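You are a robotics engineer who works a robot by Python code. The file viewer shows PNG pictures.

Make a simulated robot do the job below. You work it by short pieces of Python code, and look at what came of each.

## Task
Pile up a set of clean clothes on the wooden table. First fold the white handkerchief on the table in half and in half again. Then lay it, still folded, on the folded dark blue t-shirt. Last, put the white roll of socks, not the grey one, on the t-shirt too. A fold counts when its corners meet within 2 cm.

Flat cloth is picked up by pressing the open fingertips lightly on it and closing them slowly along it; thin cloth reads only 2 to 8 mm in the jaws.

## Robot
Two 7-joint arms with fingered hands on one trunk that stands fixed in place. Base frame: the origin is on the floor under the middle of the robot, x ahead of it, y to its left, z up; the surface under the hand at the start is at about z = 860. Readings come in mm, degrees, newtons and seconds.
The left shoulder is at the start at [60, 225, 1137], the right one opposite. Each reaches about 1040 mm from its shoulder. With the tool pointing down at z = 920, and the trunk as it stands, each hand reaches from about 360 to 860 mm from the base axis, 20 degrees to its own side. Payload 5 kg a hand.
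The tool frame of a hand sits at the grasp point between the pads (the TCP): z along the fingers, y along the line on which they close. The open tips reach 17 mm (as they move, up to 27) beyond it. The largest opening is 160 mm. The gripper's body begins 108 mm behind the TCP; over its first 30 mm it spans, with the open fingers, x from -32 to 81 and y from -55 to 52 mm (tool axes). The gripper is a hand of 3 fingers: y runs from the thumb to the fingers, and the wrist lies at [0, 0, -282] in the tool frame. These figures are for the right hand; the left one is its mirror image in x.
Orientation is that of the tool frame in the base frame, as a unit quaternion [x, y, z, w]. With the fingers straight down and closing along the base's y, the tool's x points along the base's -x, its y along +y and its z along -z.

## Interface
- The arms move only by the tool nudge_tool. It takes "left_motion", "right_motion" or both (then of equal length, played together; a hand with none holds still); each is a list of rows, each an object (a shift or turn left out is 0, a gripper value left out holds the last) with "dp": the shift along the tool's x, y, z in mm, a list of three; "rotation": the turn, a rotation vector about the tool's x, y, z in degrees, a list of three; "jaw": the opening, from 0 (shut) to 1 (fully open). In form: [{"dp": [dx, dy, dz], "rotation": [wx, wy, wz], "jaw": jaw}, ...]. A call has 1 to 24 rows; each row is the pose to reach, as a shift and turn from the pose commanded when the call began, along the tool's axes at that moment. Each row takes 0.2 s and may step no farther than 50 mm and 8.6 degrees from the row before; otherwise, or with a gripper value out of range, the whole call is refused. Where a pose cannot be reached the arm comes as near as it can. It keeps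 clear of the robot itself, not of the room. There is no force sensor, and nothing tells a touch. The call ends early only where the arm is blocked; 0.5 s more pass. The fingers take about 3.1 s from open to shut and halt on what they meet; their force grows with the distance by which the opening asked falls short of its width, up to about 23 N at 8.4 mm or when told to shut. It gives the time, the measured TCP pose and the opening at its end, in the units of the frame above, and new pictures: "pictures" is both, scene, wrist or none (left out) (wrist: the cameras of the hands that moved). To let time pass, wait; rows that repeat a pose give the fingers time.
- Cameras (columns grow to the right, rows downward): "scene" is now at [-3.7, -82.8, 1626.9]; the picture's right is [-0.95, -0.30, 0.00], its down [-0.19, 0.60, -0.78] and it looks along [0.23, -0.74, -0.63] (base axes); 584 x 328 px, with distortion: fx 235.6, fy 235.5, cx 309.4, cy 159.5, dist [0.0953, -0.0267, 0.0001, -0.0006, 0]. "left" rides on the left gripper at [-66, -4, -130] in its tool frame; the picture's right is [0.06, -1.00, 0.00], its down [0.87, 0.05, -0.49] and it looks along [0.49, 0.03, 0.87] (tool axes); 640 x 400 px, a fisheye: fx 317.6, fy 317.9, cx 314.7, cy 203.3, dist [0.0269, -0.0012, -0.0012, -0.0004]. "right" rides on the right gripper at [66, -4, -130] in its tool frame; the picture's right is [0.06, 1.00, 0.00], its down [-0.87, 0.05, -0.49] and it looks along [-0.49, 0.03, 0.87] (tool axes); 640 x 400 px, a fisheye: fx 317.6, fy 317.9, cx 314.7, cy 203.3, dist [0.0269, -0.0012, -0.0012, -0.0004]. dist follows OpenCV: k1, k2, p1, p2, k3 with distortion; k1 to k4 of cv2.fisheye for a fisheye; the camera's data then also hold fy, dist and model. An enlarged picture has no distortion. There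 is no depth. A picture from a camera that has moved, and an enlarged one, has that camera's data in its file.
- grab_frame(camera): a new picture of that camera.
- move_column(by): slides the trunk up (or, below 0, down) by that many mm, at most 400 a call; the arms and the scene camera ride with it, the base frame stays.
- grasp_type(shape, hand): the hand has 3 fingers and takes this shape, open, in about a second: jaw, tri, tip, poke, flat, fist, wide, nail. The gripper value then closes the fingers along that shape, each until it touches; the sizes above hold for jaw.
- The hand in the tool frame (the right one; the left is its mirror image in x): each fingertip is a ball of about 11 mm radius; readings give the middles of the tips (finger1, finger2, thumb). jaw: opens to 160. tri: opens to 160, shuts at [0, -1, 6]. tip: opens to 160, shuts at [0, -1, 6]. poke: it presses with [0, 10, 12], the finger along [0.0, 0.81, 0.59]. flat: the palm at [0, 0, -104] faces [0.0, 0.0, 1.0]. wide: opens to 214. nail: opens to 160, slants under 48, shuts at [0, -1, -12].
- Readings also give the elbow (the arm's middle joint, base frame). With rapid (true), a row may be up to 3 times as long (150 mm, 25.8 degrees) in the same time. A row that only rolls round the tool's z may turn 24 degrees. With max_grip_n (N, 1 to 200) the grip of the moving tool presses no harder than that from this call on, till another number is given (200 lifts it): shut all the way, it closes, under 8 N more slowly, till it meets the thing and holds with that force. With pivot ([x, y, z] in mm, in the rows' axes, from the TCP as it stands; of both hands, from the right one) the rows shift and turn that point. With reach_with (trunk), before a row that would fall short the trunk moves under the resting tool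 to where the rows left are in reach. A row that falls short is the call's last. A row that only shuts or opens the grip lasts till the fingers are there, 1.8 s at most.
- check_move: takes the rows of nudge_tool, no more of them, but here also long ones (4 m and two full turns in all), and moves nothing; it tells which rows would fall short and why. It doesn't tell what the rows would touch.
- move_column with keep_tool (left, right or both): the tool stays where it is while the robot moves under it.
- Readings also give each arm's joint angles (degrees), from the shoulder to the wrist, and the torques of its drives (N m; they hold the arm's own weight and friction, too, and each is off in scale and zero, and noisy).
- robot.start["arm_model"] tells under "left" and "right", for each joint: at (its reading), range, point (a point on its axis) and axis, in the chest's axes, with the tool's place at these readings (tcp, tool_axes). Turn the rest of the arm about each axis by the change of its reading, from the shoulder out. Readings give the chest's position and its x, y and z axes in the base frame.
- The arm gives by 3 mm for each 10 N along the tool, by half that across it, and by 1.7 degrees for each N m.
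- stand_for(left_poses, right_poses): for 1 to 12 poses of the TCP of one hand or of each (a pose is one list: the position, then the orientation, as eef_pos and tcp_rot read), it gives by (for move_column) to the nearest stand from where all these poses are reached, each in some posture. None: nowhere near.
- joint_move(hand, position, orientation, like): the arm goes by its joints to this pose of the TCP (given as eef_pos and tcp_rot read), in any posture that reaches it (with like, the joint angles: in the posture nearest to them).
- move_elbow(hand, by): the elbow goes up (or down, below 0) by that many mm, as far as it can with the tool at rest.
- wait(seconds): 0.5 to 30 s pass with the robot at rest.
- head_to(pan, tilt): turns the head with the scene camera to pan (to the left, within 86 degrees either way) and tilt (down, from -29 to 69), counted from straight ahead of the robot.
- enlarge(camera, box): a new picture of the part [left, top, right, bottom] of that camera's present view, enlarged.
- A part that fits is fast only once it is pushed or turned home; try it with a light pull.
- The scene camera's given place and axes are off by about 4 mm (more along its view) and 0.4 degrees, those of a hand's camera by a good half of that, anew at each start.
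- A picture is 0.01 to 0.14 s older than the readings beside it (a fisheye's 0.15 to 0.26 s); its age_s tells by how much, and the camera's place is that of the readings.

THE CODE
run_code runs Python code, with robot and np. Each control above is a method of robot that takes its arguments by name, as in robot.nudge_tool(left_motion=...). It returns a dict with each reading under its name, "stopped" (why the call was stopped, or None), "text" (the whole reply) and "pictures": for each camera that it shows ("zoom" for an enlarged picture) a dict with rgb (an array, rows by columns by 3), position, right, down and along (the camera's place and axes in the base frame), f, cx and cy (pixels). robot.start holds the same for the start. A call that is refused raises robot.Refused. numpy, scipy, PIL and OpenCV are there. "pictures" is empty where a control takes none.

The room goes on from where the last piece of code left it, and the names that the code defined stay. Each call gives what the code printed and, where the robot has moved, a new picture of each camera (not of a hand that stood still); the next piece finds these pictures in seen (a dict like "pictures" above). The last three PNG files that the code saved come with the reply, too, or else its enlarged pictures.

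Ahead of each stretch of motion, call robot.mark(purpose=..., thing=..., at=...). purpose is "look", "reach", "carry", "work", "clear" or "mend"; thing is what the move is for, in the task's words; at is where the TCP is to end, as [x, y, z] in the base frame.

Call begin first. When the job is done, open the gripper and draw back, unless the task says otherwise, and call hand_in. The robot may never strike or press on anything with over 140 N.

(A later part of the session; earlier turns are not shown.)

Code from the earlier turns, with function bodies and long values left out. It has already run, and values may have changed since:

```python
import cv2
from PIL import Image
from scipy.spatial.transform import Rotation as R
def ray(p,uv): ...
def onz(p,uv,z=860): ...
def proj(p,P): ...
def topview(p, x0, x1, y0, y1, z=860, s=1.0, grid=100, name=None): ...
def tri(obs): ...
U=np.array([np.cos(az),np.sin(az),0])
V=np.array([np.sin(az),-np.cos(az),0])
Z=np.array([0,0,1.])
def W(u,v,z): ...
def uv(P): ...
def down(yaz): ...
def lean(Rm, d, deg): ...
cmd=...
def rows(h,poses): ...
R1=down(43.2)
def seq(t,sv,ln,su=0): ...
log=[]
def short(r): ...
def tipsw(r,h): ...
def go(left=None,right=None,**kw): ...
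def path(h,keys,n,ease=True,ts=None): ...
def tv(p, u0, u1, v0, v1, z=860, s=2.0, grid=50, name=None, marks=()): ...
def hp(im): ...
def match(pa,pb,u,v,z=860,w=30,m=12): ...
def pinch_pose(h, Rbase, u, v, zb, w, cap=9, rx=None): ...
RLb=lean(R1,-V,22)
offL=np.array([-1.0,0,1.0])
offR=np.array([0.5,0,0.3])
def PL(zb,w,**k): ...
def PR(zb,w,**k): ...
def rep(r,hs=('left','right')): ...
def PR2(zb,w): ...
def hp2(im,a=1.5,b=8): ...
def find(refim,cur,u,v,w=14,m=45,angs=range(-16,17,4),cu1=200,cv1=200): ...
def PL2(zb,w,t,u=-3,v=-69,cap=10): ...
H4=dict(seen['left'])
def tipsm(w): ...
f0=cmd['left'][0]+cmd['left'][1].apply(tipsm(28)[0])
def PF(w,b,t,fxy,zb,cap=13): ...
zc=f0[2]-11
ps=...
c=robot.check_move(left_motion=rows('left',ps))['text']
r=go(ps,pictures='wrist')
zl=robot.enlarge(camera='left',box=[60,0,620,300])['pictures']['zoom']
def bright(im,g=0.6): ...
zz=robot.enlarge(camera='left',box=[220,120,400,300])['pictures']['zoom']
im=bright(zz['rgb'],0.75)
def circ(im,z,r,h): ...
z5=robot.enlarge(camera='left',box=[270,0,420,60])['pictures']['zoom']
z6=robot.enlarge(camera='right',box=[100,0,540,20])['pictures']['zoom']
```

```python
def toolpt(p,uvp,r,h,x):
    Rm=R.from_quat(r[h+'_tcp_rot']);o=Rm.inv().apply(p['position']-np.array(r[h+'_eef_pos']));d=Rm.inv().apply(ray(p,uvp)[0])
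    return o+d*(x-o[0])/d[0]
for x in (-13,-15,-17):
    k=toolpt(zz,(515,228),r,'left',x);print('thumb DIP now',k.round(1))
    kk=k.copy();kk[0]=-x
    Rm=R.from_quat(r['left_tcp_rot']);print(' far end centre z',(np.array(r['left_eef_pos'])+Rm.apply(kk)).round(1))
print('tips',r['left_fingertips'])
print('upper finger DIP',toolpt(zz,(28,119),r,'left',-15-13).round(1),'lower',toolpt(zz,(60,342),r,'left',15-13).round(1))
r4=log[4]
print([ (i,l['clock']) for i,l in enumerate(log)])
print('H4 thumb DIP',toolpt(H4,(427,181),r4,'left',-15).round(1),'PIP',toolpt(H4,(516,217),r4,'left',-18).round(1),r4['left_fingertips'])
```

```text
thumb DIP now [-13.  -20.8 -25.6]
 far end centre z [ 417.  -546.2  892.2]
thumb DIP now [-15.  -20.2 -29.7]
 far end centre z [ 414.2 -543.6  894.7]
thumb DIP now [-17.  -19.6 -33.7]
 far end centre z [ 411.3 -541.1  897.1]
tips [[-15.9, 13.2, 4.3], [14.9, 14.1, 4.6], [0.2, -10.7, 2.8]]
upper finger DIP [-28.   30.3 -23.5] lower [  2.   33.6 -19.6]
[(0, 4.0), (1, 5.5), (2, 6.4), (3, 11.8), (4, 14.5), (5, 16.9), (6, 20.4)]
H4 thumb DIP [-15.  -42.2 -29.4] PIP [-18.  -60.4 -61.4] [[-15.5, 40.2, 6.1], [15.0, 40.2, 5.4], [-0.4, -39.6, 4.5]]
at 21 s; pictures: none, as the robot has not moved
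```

```python
g=robot.grab_frame(camera='left');print(g['text']);print(g.keys())
print(log[-1]['text'])
```

```text
taken
dict_keys(['stopped', 'text', 'taken', 'pictures'])
clock: 20.4
left_eef_pos: [450.8, -544.0, 881.5]
left_tcp_rot: [0.353, 0.891, -0.003, 0.286]
left_grip_width: 14.3
left_shape: jaw
left_fingertips: [[-15.9, 13.2, 4.3], [14.9, 14.1, 4.6], [0.2, -10.7, 2.8]]
left_joint angles: [-70.7, 98.4, -5.4, 25.8, -49.0, 65.1, 113.2]
left_joint torques: [-2.26, -27.74, -0.22, -10.44, 0.16, -0.05, -0.13]
left_elbow: [190.5, -154.5, 1171.6]
right_eef_pos: [565.0, -665.6, 879.0]
right_tcp_rot: [0.397, 0.918, 0.012, 0.007]
right_grip_width: 6.4
right_shape: jaw
right_fingertips: [[15.2, 9.8, 4.8], [-15.4, 8.9, 3.8], [-0.2, -9.6, 2.4]]
right_joint angles: [37.6, 43.1, -3.3, 68.3, -31.8, 65.6, -94.6]
right_joint torques: [-8.57, -17.68, 3.85, -6.69, -0.2, 0.3, 0.22]
right_elbow: [296.6, -492.4, 1323.5]
left joints allow a turn about the tool's z of: [290.0, -60.0]
trunk travel left (down, up): [-525.0, 65.0]
chest position: [-0.7, 0.4, 1138.4]
chest axes: [[1.0, 0.0002, 0.0004], [-0.0002, 1.0, -0.0003], [-0.0004, 0.0003, 1.0]]
head pan, tilt: [-72.4, 39.0]
at 21 s; pictures: none, as the robot has not moved
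```

```python
def tipsm(w):
    s=w+20.5
    return np.array([15,s/2,5.8]),np.array([0,-s/2,4.6])
def PT(w,b,t,yaw,u,v,zb,cap=22):
    # thumb tip over (u,v), thumb lower than the lowest finger by b, lowest tip's underside at zb
    Rb=R.from_rotvec([0,0,np.radians(yaw)])*lean(R1,-V,t);f,th=tipsm(w)
    aa=np.linspace(-cap,cap,441)
    Rs=Rb*R.from_rotvec(np.outer(np.radians(aa),[1,0,0]))
    i=int(np.argmin(np.abs(Rs.apply(f)[:,2]-Rs.apply(th)[:,2]-b)));Rm=Rs[i]
    p=W(u,v,0)-Rm.apply(th);p[2]=zb+11-min(Rm.apply(f)[2],Rm.apply(th)[2])
    return (p,Rm,w/160)
def show(ps):
    for p,Rm,j in ps:
        f,th=tipsm(j*160);F=p+Rm.apply(f);T=p+Rm.apply(th);wr=Rm.apply([0,0,-1])
        print('w',round(j*160),'F',uv(F),(F[2]-11).round(1),'T',uv(T),(T[2]-11).round(1),'lean u,v',np.degrees(np.arcsin([wr@U,wr@V])).round(1))
show([tuple(cmd['left'])])
ps=[PT(24,-2,30,0,-22,-70,862),PT(32,-2,30,-2,-31,-72,864),PT(40,-1,30,-4,-41,-74,865),PT(48,0,30,-6,-50,-77,866),PT(56,2,30,-8,-58,-79,866),PT(60,4.5,30,-8,-62,-79,865),PT(60,5.5,30,-8,-62,-79,863),PT(60,5.5,30,-8,-62,-79,860.5)]
show(ps)
nx=[PT(w,5,30,-8,-62+(60-w)*44/28,-79,860.5) for w in (56,52,48,44,40,36,32)]
show(nx)
print(robot.check_move(left_motion=rows('left',ps+nx))['text'])
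```

```text
w 19 F [ 21.9 -83.4] 857.0 T [-16.8 -66.6] 857.9 lean u,v [-13.  -29.7]
w 24 F [ 22.1 -86.1] 862.0 T [-22. -70.] 864.0 lean u,v [ -9.7 -29.5]
w 32 F [ 21.7 -86.4] 864.0 T [-31. -72.] 866.0 lean u,v [ -7.3 -30. ]
w 40 F [ 20.1 -86.5] 865.0 T [-41. -74.] 866.0 lean u,v [ -6.3 -30.2]
w 48 F [ 19.4 -87.1] 866.0 T [-50. -77.] 866.0 lean u,v [ -5.3 -30.5]
w 56 F [ 19.6 -86.7] 868.0 T [-58. -79.] 866.0 lean u,v [ -5.  -30.7]
w 60 F [ 19.3 -87.7] 869.5 T [-62. -79.] 865.0 lean u,v [ -6.7 -30.8]
w 60 F [ 19.2 -88.3] 868.5 T [-62. -79.] 863.0 lean u,v [ -7.5 -30.9]
w 60 F [ 19.2 -88.3] 866.0 T [-62. -79.] 860.5 lean u,v [ -7.5 -30.9]
w 56 F [ 21.5 -88.6] 865.5 T [-55.7 -79. ] 860.5 lean u,v [ -7.7 -30.9]
w 52 F [ 23.8 -89.1] 865.5 T [-49.4 -79. ] 860.5 lean u,v [ -8.3 -30.9]
w 48 F [ 26.  -89.7] 865.5 T [-43.1 -79. ] 860.5 lean u,v [ -9.1 -30.9]
w 44 F [ 28.2 -90.3] 865.5 T [-36.9 -79. ] 860.5 lean u,v [ -9.9 -30.9]
w 40 F [ 30.4 -90.8] 865.5 T [-30.6 -79. ] 860.5 lean u,v [-10.8 -30.9]
w 36 F [ 32.6 -91.4] 865.5 T [-24.3 -79. ] 860.5 lean u,v [-11.9 -31. ]
w 32 F [ 34.8 -92. ] 865.5 T [-18. -79.] 860.5 lean u,v [-13.2 -30.9]
every row is in reach
left fingertips at the last pose, as now bent (base frame): [[467.0, -535.0, 890.0], [451.0, -514.0, 875.0], [437.0, -544.0, 876.0]]
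at 21 s; pictures: scene
```

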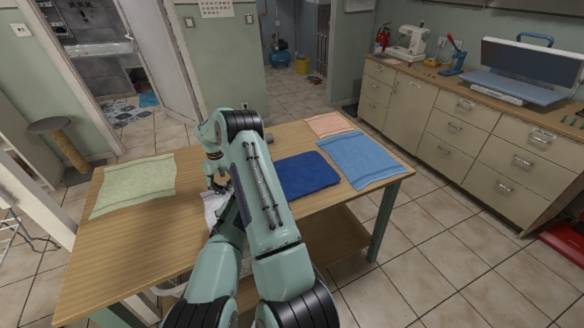

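```python
r=go(ps,pictures='wrist');rep(r,['left'])
zl=robot.enlarge(camera='left',box=[60,0,620,300])['pictures']['zoom']
tv(zl,-200,200,-200,200,z=862,marks=uv(tipsw(r,'left')),name='a.png');
```

```text
left err [-0.2 -1.   3.2] [-0.5  0.1 -0. ] width 58.4
left tipbottom [883.1 869.2 864.5] uv [[14.5, -61.9], [19.5, -87.4], [-62.8, -78.8]] tool [[-14.6, 39.8, 6.6], [14.8, 41.5, 5.8], [0.1, -40.1, 3.9]] tq [-2.0, -27.99, -0.05, -10.01, -0.17, -0.18, -0.25]
at 23 s; pictures: scene, left, a.png
```

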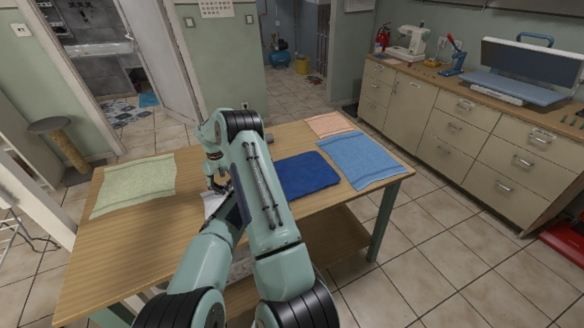

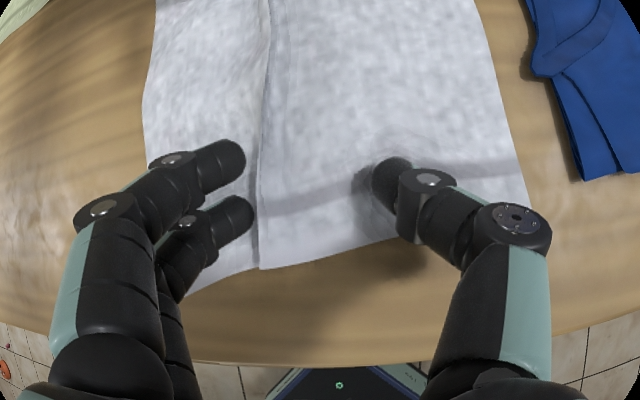

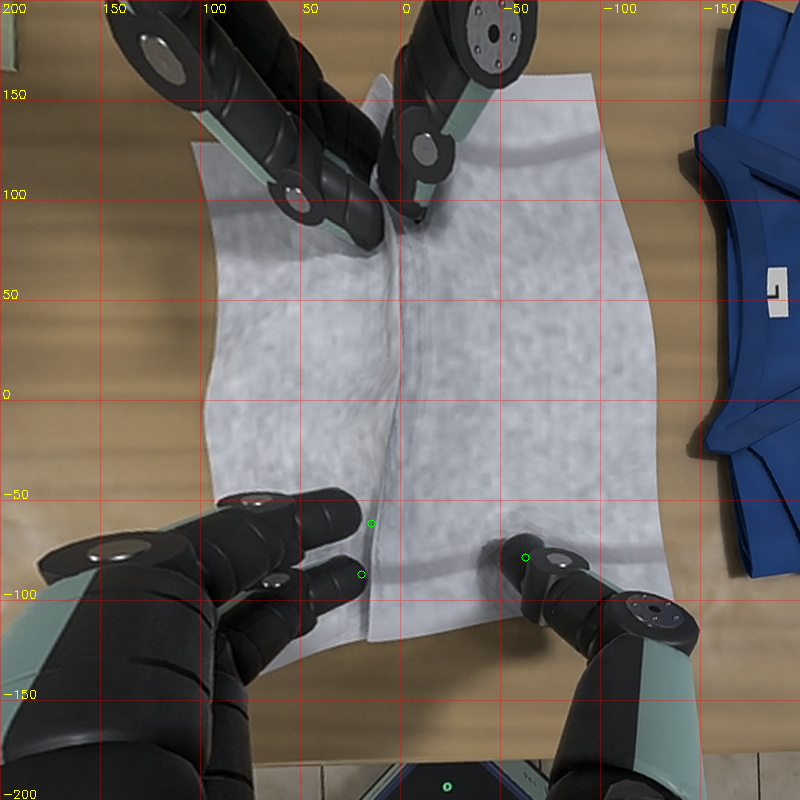

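```python
def TH(w,zb): return PT(w,5,30,-8,-62+(60-w)*44/28,-79,zb)
r=go([TH(60,862.5)]+[TH(w,862.5) for w in (56,52,48)],pictures='wrist');rep(r,['left'])
zl=robot.enlarge(camera='left',box=[60,0,620,300])['pictures']['zoom']
tv(zl,-200,200,-200,200,z=862,marks=uv(tipsw(r,'left')),name='a.png');
```

```text
left err [-1.4  0.4  2.3] [-0.3 -0.1 -0.1] width 47.0
left tipbottom [884.9 870.3 864.9] uv [[20.4, -65.4], [24.8, -90.4], [-44.4, -81.0]] tool [[-15.0, 33.1, 5.5], [14.3, 34.0, 5.5], [0.6, -34.7, 4.2]] tq [-2.75, -32.58, -0.7, -12.02, -0.51, -0.47, -0.21]
at 24 s; pictures: scene, left, a.png
```

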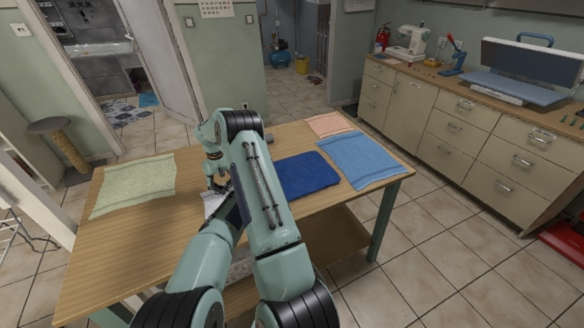

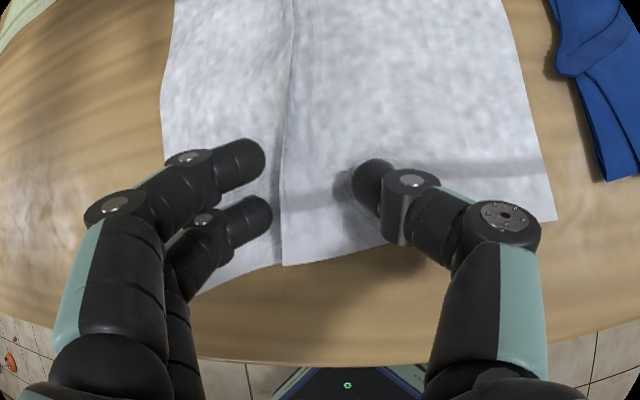

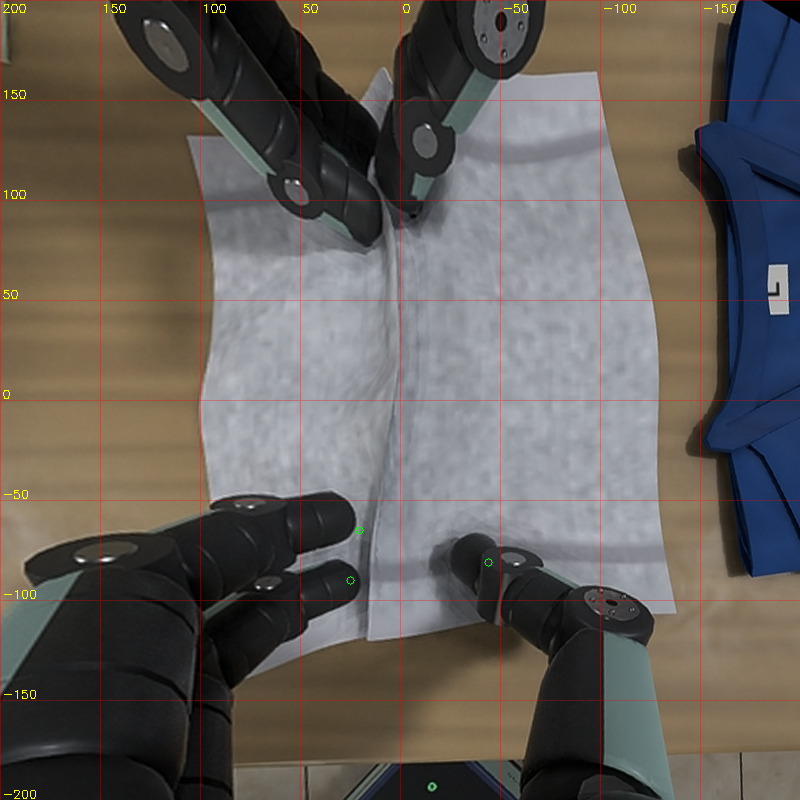

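```python
def PRp(u,v,zb,w,Rb=R1):
    p,Rm,j=pinch_pose('right',Rb,u,v,zb,w,cap=1.0);return (p-offR,Rm,j)
def LP(u,v,z,w,t=24,l=0):
    # left: middle between the tips at (u,v,z)
    Rm=lean(R1,-V,t)
    if l: Rm=lean(Rm,U,l)
    return (W(u,v,z)-Rm.apply([0,0,5.3])-offL,Rm,w/160)
pr=[PRp(1.5,95,863,6),PRp(1.5,95,868,16),PRp(1.5,95,872,26),PRp(1,93,874,36),PRp(0,85,875,46),PRp(-2,70,875,56),PRp(-5,50,875,56),PRp(-8,32,873,56),PRp(-9,23,869,56),PRp(-9,22,864,56),PRp(-9,22,861,56),PRp(-9,22,859.5,56)]
pl=path('left',[(cmd['left'][0]+[0,0,12],cmd['left'][1],55/160),LP(0,-112,910,80)],12,ts=[0,.2,1])
c=robot.check_move(left_motion=rows('left',pl),right_motion=rows('right',pr))['text'];print(c)
if c.startswith('every'):
    robot.mark(purpose='mend',thing='white handkerchief: pinch nearer the middle of the ridge',at=[float(x) for x in pr[-1][0]])
    r=go(pl,pr);rep(r)
    zl=robot.enlarge(camera='left',box=[60,0,620,300])['pictures']['zoom']
    tv(zl,-200,200,-200,200,z=862,marks=uv(tipsw(r,'right')),name='a.png')
    zr=robot.enlarge(camera='right',box=[30,0,600,330])['pictures']['zoom']
    tv(zr,-200,200,-200,200,z=862,marks=uv(tipsw(r,'right')),name='b.png')
```

```text
left max step 6.0 1.8
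every row is in reach
left fingertips at the last pose, as now bent (base frame): [[456.0, -502.0, 915.0], [437.0, -482.0, 903.0], [396.0, -539.0, 911.0]]
right fingertips at the last pose, as now bent (base frame): [[504.0, -602.0, 871.0], [524.0, -624.0, 872.0], [500.0, -626.0, 874.0]]
left err [-1.8 -0.1  1.8] [-0.2 -0.3 -0.1] width 79.0
right err [-0.6 -0.9  4.1] [-0.2  0.1  0. ] width 55.7
left tipbottom [905.8 893.1 899.3] uv [[49.8, -98.8], [49.6, -126.2], [-52.0, -112.6]] tool [[-14.8, 50.4, 5.5], [15.4, 50.2, 5.8], [0.2, -51.4, 5.6]] tq [-3.91, -31.82, 0.84, -13.02, -0.55, -0.57, -0.17]
right tipbottom [863.2 862.8 863.5] uv [[28.2, 6.7], [27.4, 37.1], [-49.5, 21.8]] tool [[15.2, 38.3, 6.0], [-15.2, 37.5, 6.5], [0.2, -39.4, 4.8]] tq [-6.31, -14.59, 3.91, -5.86, -0.24, 0.01, 0.17]
at 27 s; pictures: scene, right, left, a.png, b.png
```

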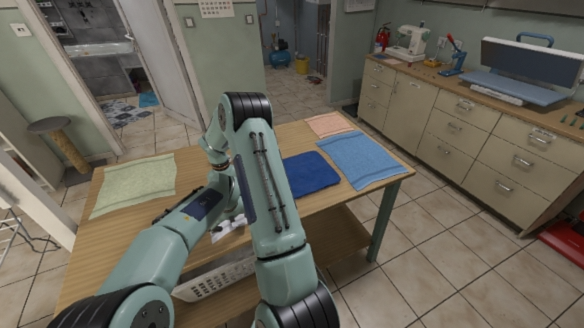

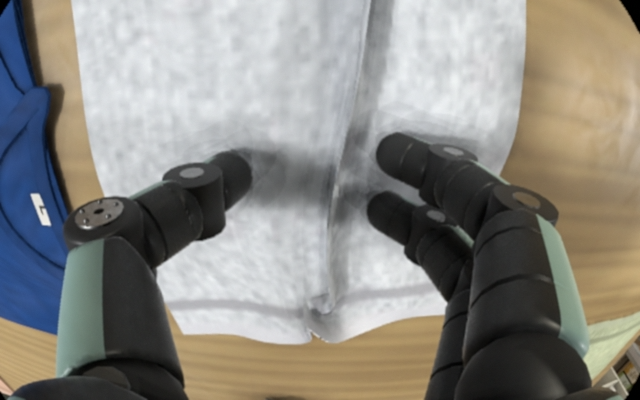

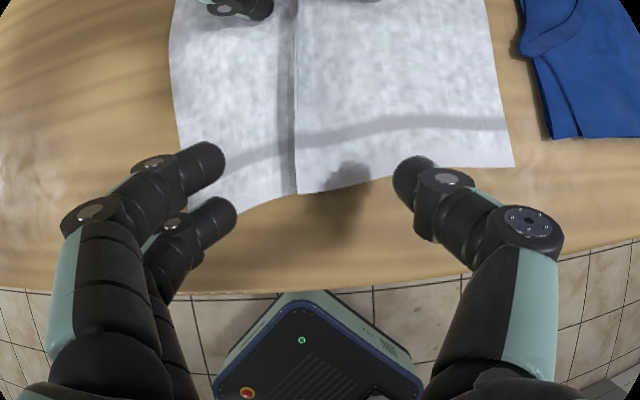

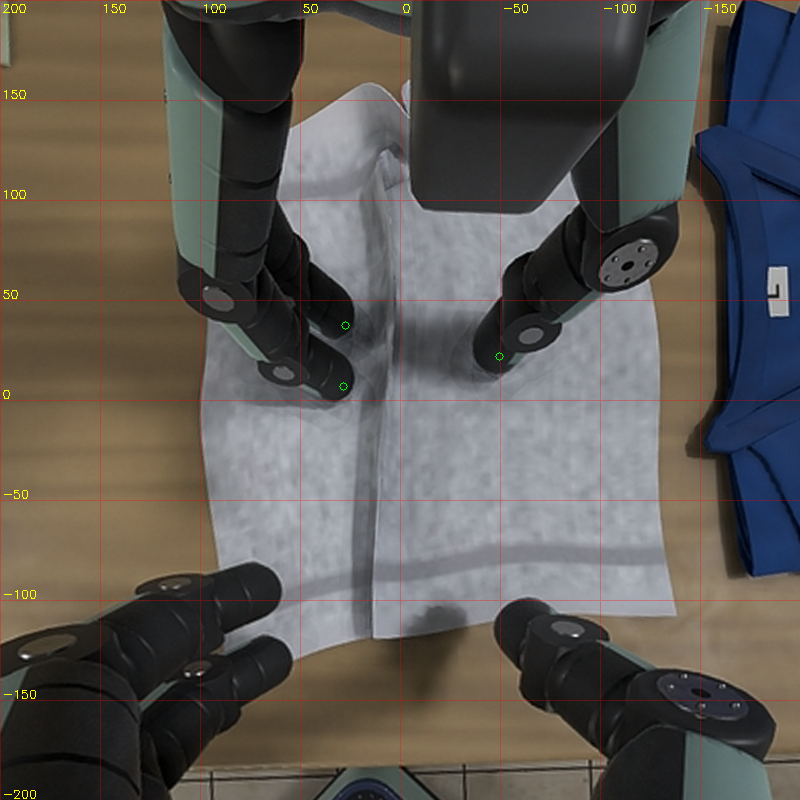

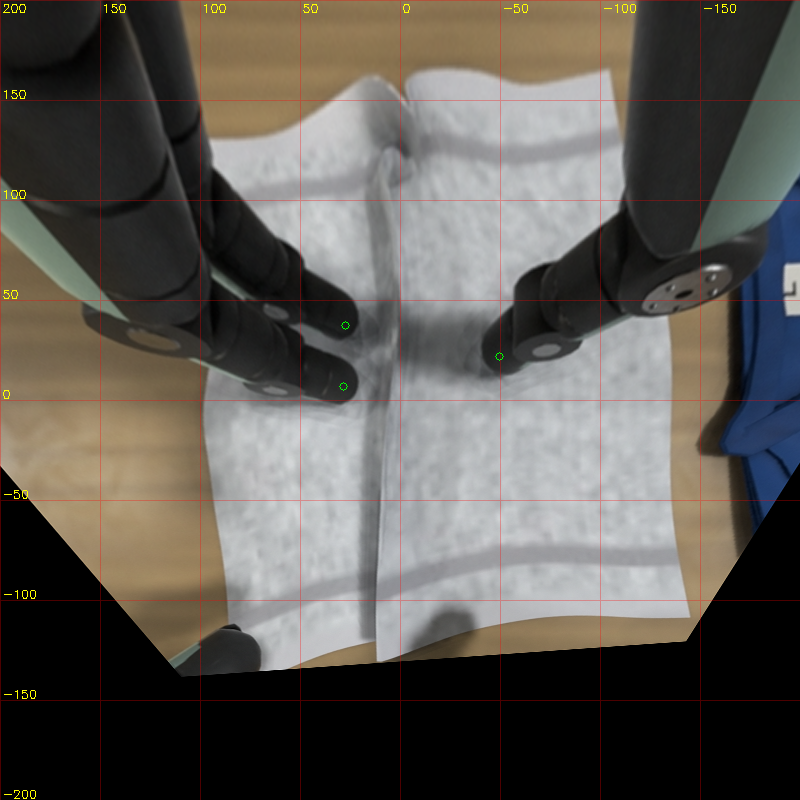

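```python
def views(r,zt=862):
    global zl,zr
    zl=robot.enlarge(camera='left',box=[60,0,620,300])['pictures']['zoom']
    tv(zl,-200,200,-200,200,z=zt,marks=uv(tipsw(r,'left')),name='a.png')
    zr=robot.enlarge(camera='right',box=[30,0,600,330])['pictures']['zoom']
    tv(zr,-200,200,-200,200,z=zt,marks=uv(tipsw(r,'right')),name='b.png')
robot.mark(purpose='work',thing='white handkerchief: pinch its midline',at=[float(x) for x in PRp(-9,22,861,0)[0]])
r=go(right=[PRp(-9,22,860.8,w) for w in list(range(52,-1,-4))+[0]]);rep(r);views(r)
```

```text
right err [ 0.3 -1.1 -0.2] [-0.2 -0.1  0. ] width 4.9
left tipbottom [905.4 892.7 899. ] uv [[49.7, -98.5], [49.5, -125.9], [-52.1, -112.3]] tool [[-14.8, 50.4, 5.5], [15.4, 50.2, 5.8], [0.2, -51.4, 5.6]] tq [-3.78, -32.94, 1.01, -13.04, -0.43, -0.71, -0.15]
right tipbottom [861.6 862.1 864.3] uv [[-0.9, 7.2], [-1.1, 38.2], [-16.8, 22.6]] tool [[15.4, 8.8, 4.3], [-15.6, 8.6, 3.9], [0.0, -7.1, 1.4]] tq [-7.78, -16.89, 5.04, -6.43, -0.25, 0.22, 0.01]
at 32 s; pictures: scene, right, a.png, b.png
```

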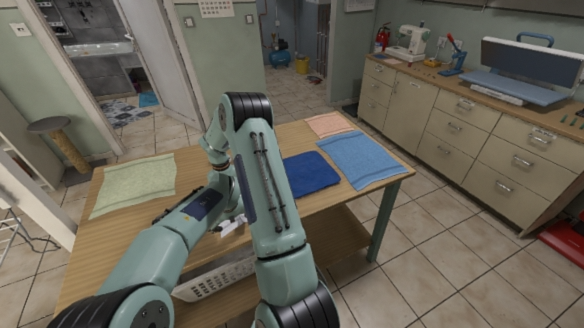

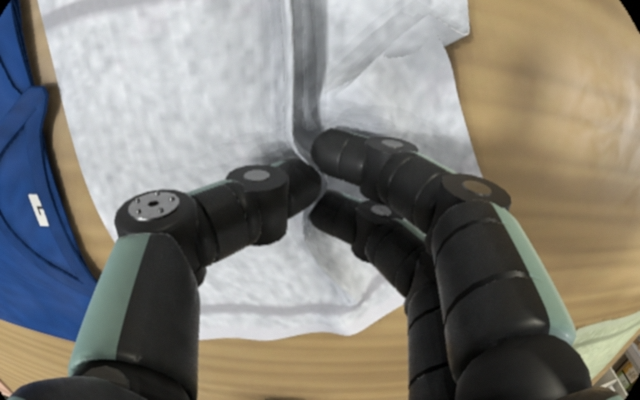

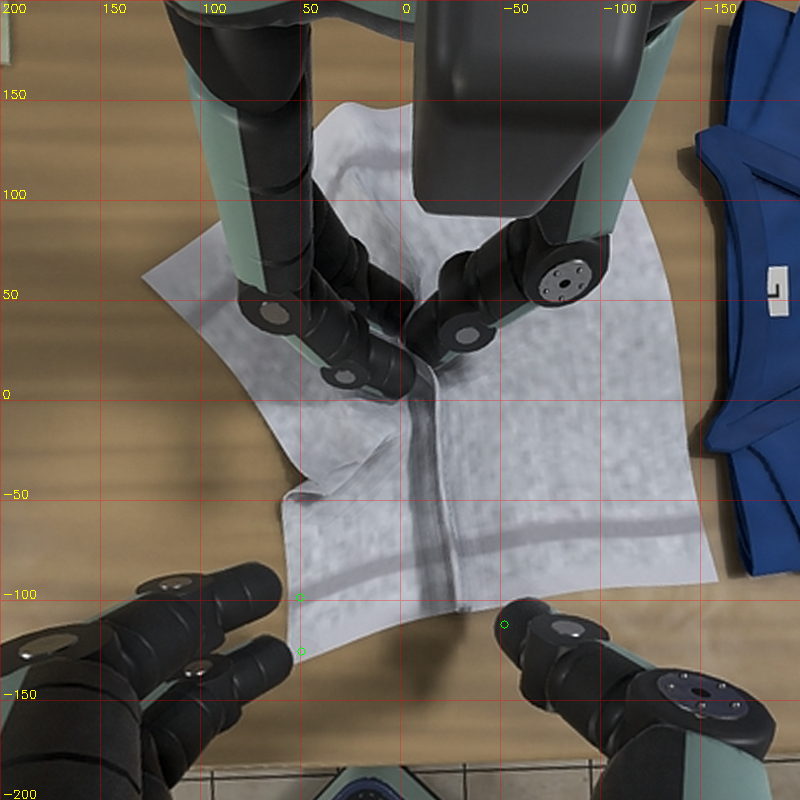

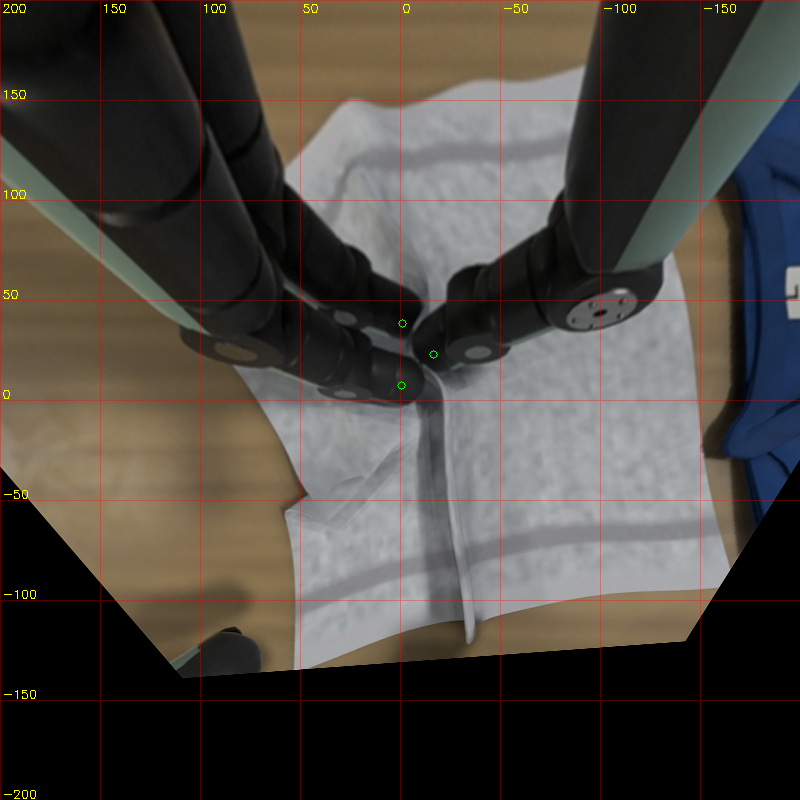

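```python
za=robot.enlarge(camera='left',box=[290,100,420,230])['pictures']['zoom']
zb=robot.enlarge(camera='right',box=[200,0,480,60])['pictures']['zoom']
zc=robot.enlarge(camera='right',box=[230,110,430,345])['pictures']['zoom']
for z,n in ((za,'a'),(zb,'b'),(zc,'c')): Image.fromarray(z['rgb']).save(n+'.png')
print(uv(za['position']),za['position'][2],uv(zb['position']),zb['position'][2])
```

```text
[  -3.7 -107.9] 1060.3 [-16.3 -43.4] 1007.4
at 32 s; pictures: a.png, b.png, c.png
```

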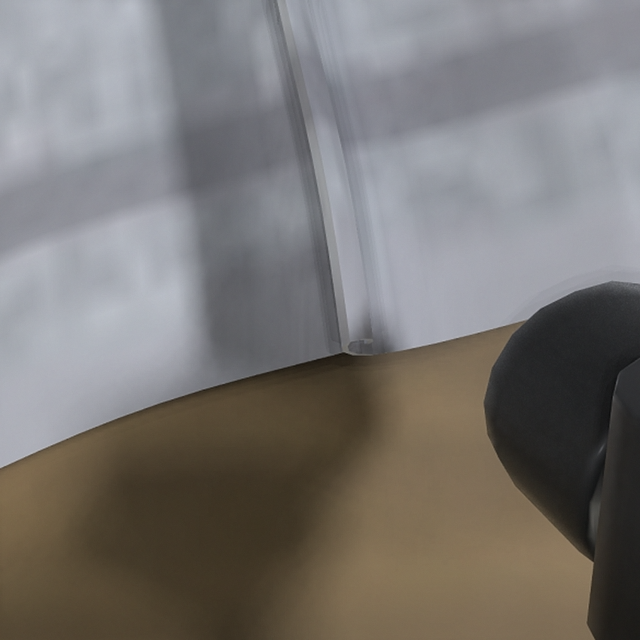

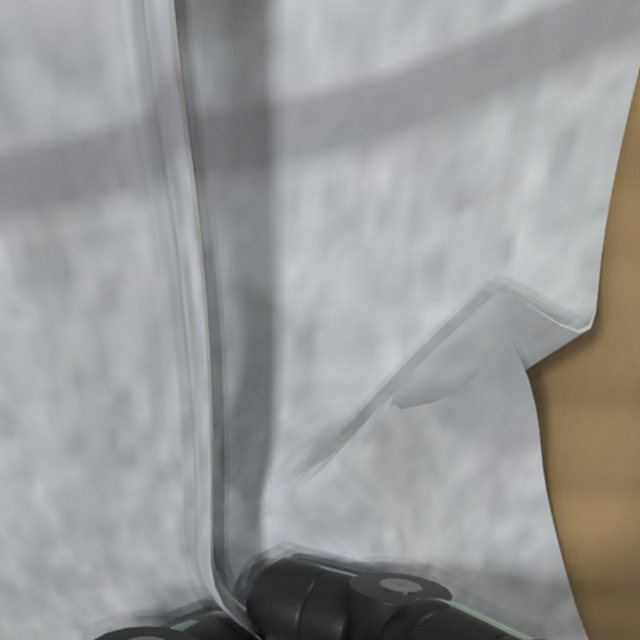

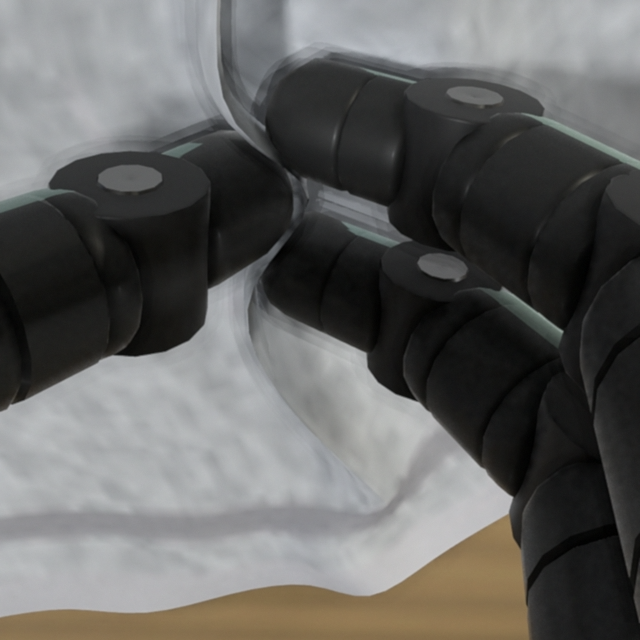

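```python
def RT(w,u,v,zb,b=0.0,yaw=0.0,anchor='thumb',zf=6.0,zt=4.7,s=None):
    # right hand upright; thumb lower than fingers by b; anchor point over (u,v); mean underside at zb
    s=w+22 if s is None else s
    f=np.array([0,s/2,zf]);th=np.array([0,-s/2,zt])
    a=-np.clip(np.arctan2(zf-zt+b,s),-np.radians(4),np.radians(4))
    Rm=R.from_rotvec([0,0,np.radians(yaw)])*R1*R.from_rotvec([a,0,0])
    an={'thumb':th,'fingers':f,'mid':(f+th)/2}[anchor]
    p=W(u,v,0)-Rm.apply(an);p[2]=zb+11-(Rm.apply(f)[2]+Rm.apply(th)[2])/2
    return (p-offR,Rm,w/160)
ps=[RT(w,-19.5,22,859.8) for w in range(5,71,5)]
for p,Rm,j in (ps[0],ps[-1]): print(uv(p),p[2],Rm.apply([0,(j*160+22)/2,6])[2],Rm.apply([0,-(j*160+22)/2,4.7])[2])
print(uv(cmd['right'][0]),cmd['right'][0][2])
robot.mark(purpose='mend',thing='white handkerchief: smooth out the off-centre crease',at=[float(x) for x in ps[-1][0]])
r=go(right=ps);rep(r,['right']);views(r)
```

```text
[-6.6 21.7] 875.8438094581587 -5.343809458158702 -5.343809458158702
[26.1 21.7] 875.8494659648958 -5.349465964895823 -5.349465964895823
[-9.2 21.7] 877.0043980452913
right err [ 0.3 -1.8  2.3] [-0.4  0.1  0. ] width 71.5
right tipbottom [861.1 861.8 861.3] uv [[68.2, 8.2], [68.5, 38.4], [-26.4, 23.3]] tool [[15.0, 43.1, 6.3], [-15.2, 43.4, 5.7], [-0.1, -51.5, 5.4]] tq [-8.91, -15.4, 4.65, -6.03, 0.0, 0.2, 0.13]
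at 36 s; pictures: scene, right, a.png, b.png
```

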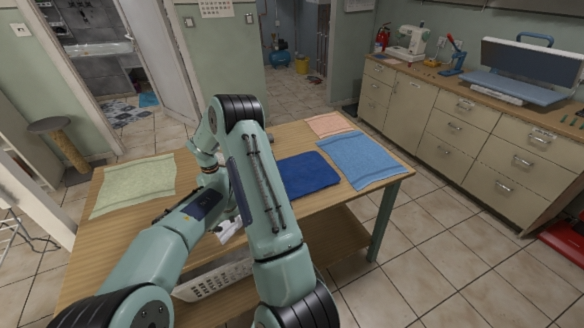

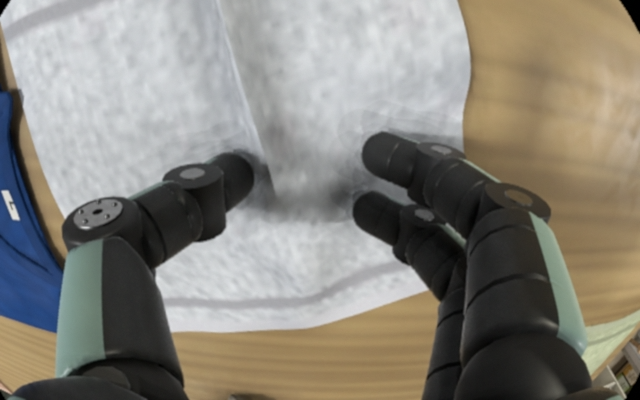

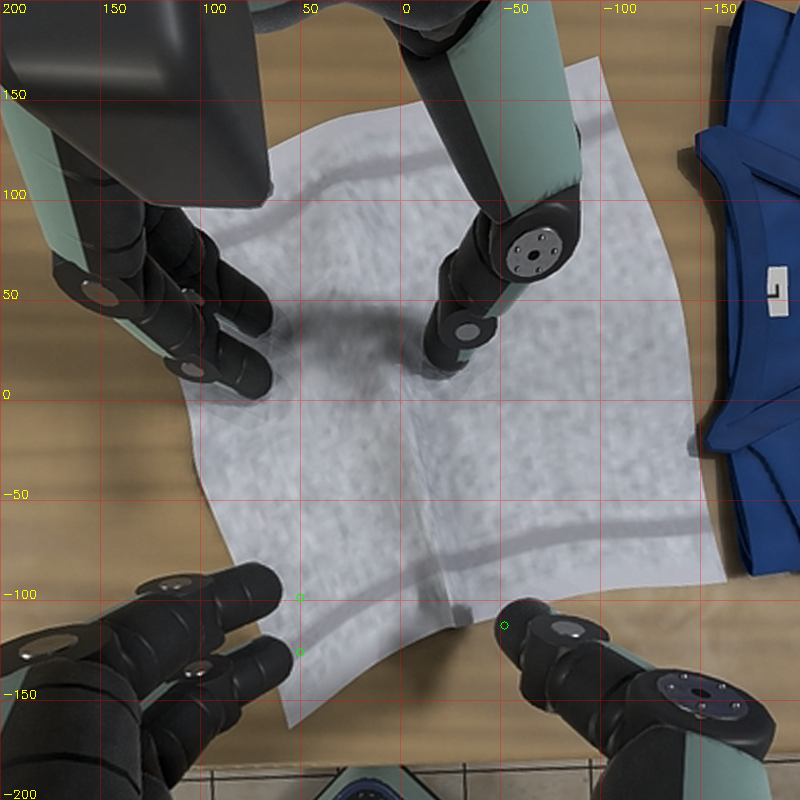

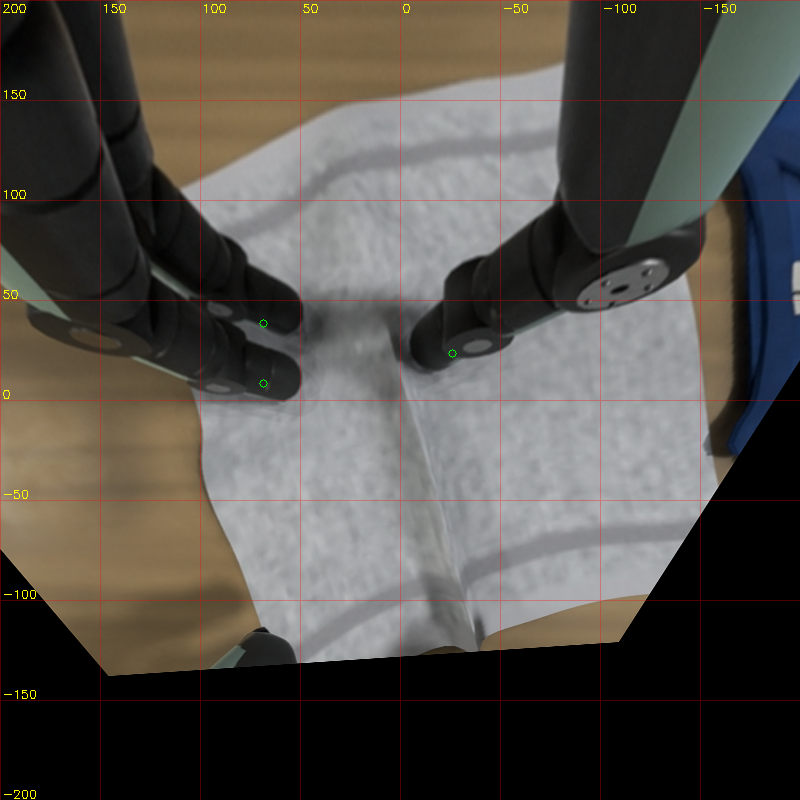

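```python
g=robot.grab_frame(camera='right')['pictures']['right'];print(g['age_s'],g['position'])
im=g['rgb'].copy();circ(im,g,r,'right');Image.fromarray(im).save('c.png')
zl=robot.enlarge(camera='left',box=[100,0,560,230])['pictures']['zoom']
tv(zl,-200,220,-200,200,z=862,marks=uv(tipsw(r,'right')),name='a.png')
zr=robot.enlarge(camera='right',box=[0,0,640,340])['pictures']['zoom']
tv(zr,-200,220,-200,200,z=862,marks=uv(tipsw(r,'right')),name='b.png');
```

```text
0.161 [ 485.1 -551.3 1009.8]
at 36 s; pictures: c.png, a.png, b.png
```

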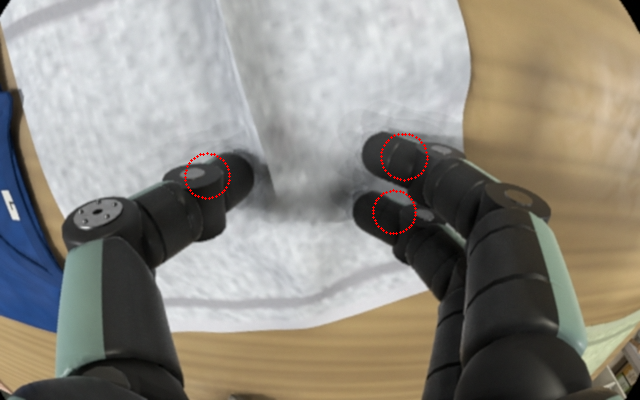

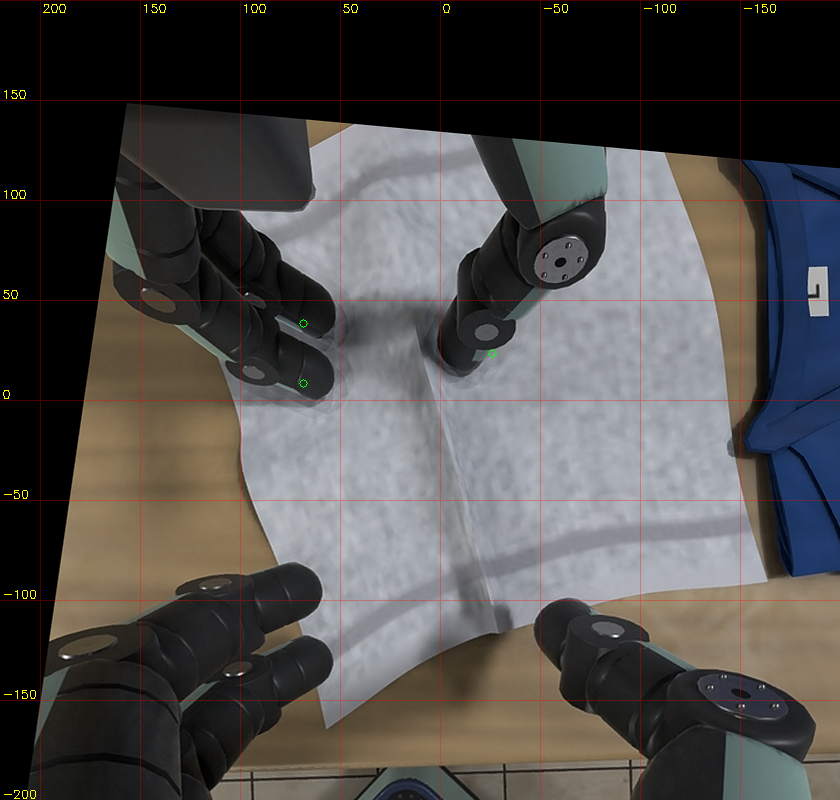

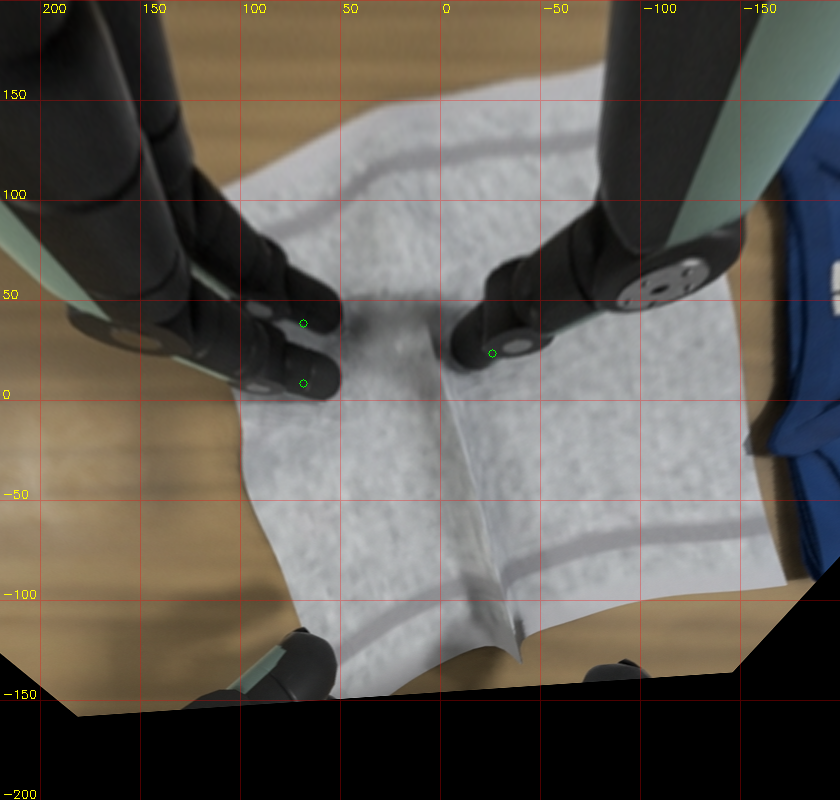

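```python
tu,tvv=-53,-70
pr=path('right',[RT(62,-19,22,880,yaw=0),RT(46,-38,-25,898,yaw=9),RT(42,tu,tvv,885,yaw=16),RT(42,tu,tvv,866,yaw=16)],12,ts=[0,.2,.52,.8,1])+[RT(42,tu,tvv,862.5,yaw=16),RT(42,tu,tvv,860.3,yaw=16)]
pl=path('left',[LP(25,-200,945,75),LP(40,-250,955,70)],14,ts=[0,.4,1])
c=robot.check_move(left_motion=rows('left',pl),right_motion=rows('right',pr))['text'];print(c)
if c.startswith('every'):
    robot.mark(purpose='mend',thing='white handkerchief: smooth out the off-centre crease',at=[float(x) for x in pr[-1][0]])
    r=go(pl,pr);rep(r,['right'])
    zr=robot.enlarge(camera='right',box=[0,0,640,340])['pictures']['zoom']
    tv(zr,-200,220,-200,200,z=862,marks=uv(tipsw(r,'right')),name='b.png');
```

```text
right max step 25.4 3.1
left max step 20.1 0.0
every row is in reach
left fingertips at the last pose, as now bent (base frame): [[403.0, -363.0, 960.0], [384.0, -343.0, 948.0], [319.0, -422.0, 955.0]]
right fingertips at the last pose, as now bent (base frame): [[431.0, -521.0, 871.0], [457.0, -537.0, 872.0], [408.0, -588.0, 872.0]]
left err [-1.5  0.2  0.4] [-0.2 -0.3 -0.1] width 70.7
right err [ 1.6 -0.6  2. ] [-0.1 -0.1 -0.1] width 42.4
right tipbottom [862.  862.3 862. ] uv [[3.6, -100.5], [12.2, -71.1], [-52.8, -68.4]] tool [[15.0, 30.7, 5.9], [-15.6, 30.9, 5.6], [-0.3, -32.3, 4.7]] tq [-5.62, -12.76, 4.09, -4.37, -0.18, 0.18, 0.2]
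at 39 s; pictures: scene, right, left, b.png
```

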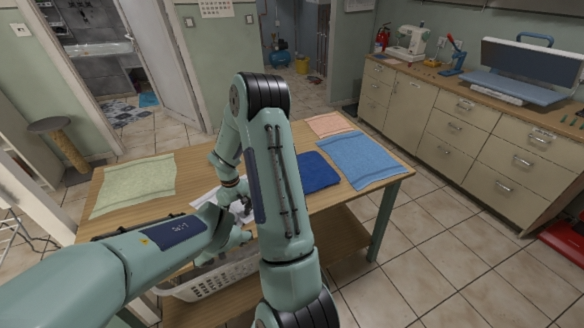

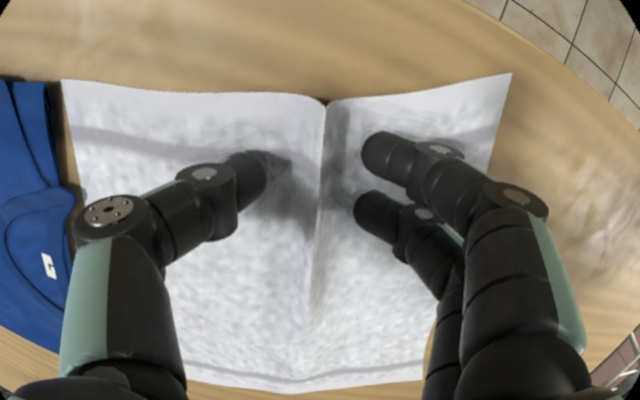

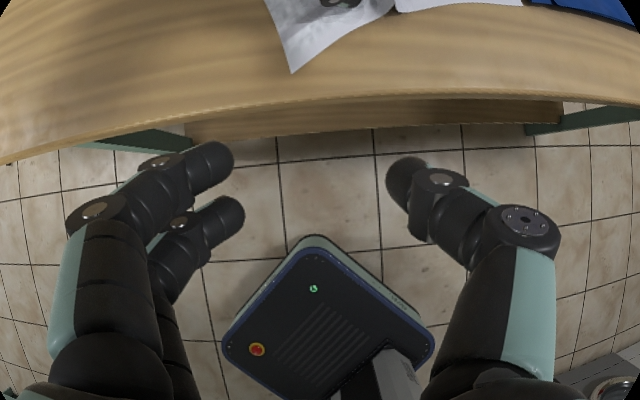

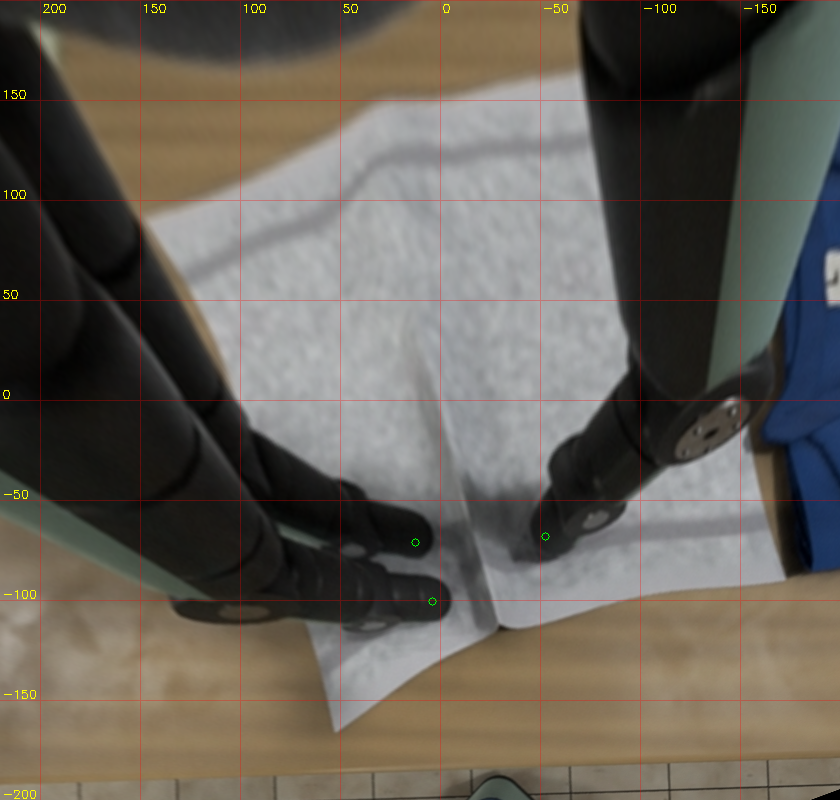

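```python
n=10
ps=[RT(42+38*k/n,tu+20*k/n,tvv-3*k/n,860.3,yaw=16-8*k/n) for k in range(1,n+1)]
r=go(right=ps);rep(r,['right'])
zr=robot.enlarge(camera='right',box=[0,0,640,400])['pictures']['zoom']
tv(zr,-200,220,-200,200,z=862,marks=uv(tipsw(r,'right')),name='b.png')
zl=robot.enlarge(camera='left',box=[150,0,600,10])['pictures']['zoom']
tv(zl,-200,220,-200,200,z=862,marks=uv(tipsw(r,'right')),name='a.png');
```

```text
right err [ 1.4 -0.8  1.8] [-0.3 -0.1  0.2] width 83.1
right tipbottom [860.6 861.4 861.4] uv [[65.6, -101.1], [73.9, -72.0], [-35.0, -71.9]] tool [[15.2, 50.6, 6.9], [-14.8, 54.7, 6.3], [0.6, -53.1, 5.2]] tq [-6.5, -12.97, 5.68, -4.86, 0.13, 0.29, 0.14]
at 42 s; pictures: scene, right, b.png, a.png
```

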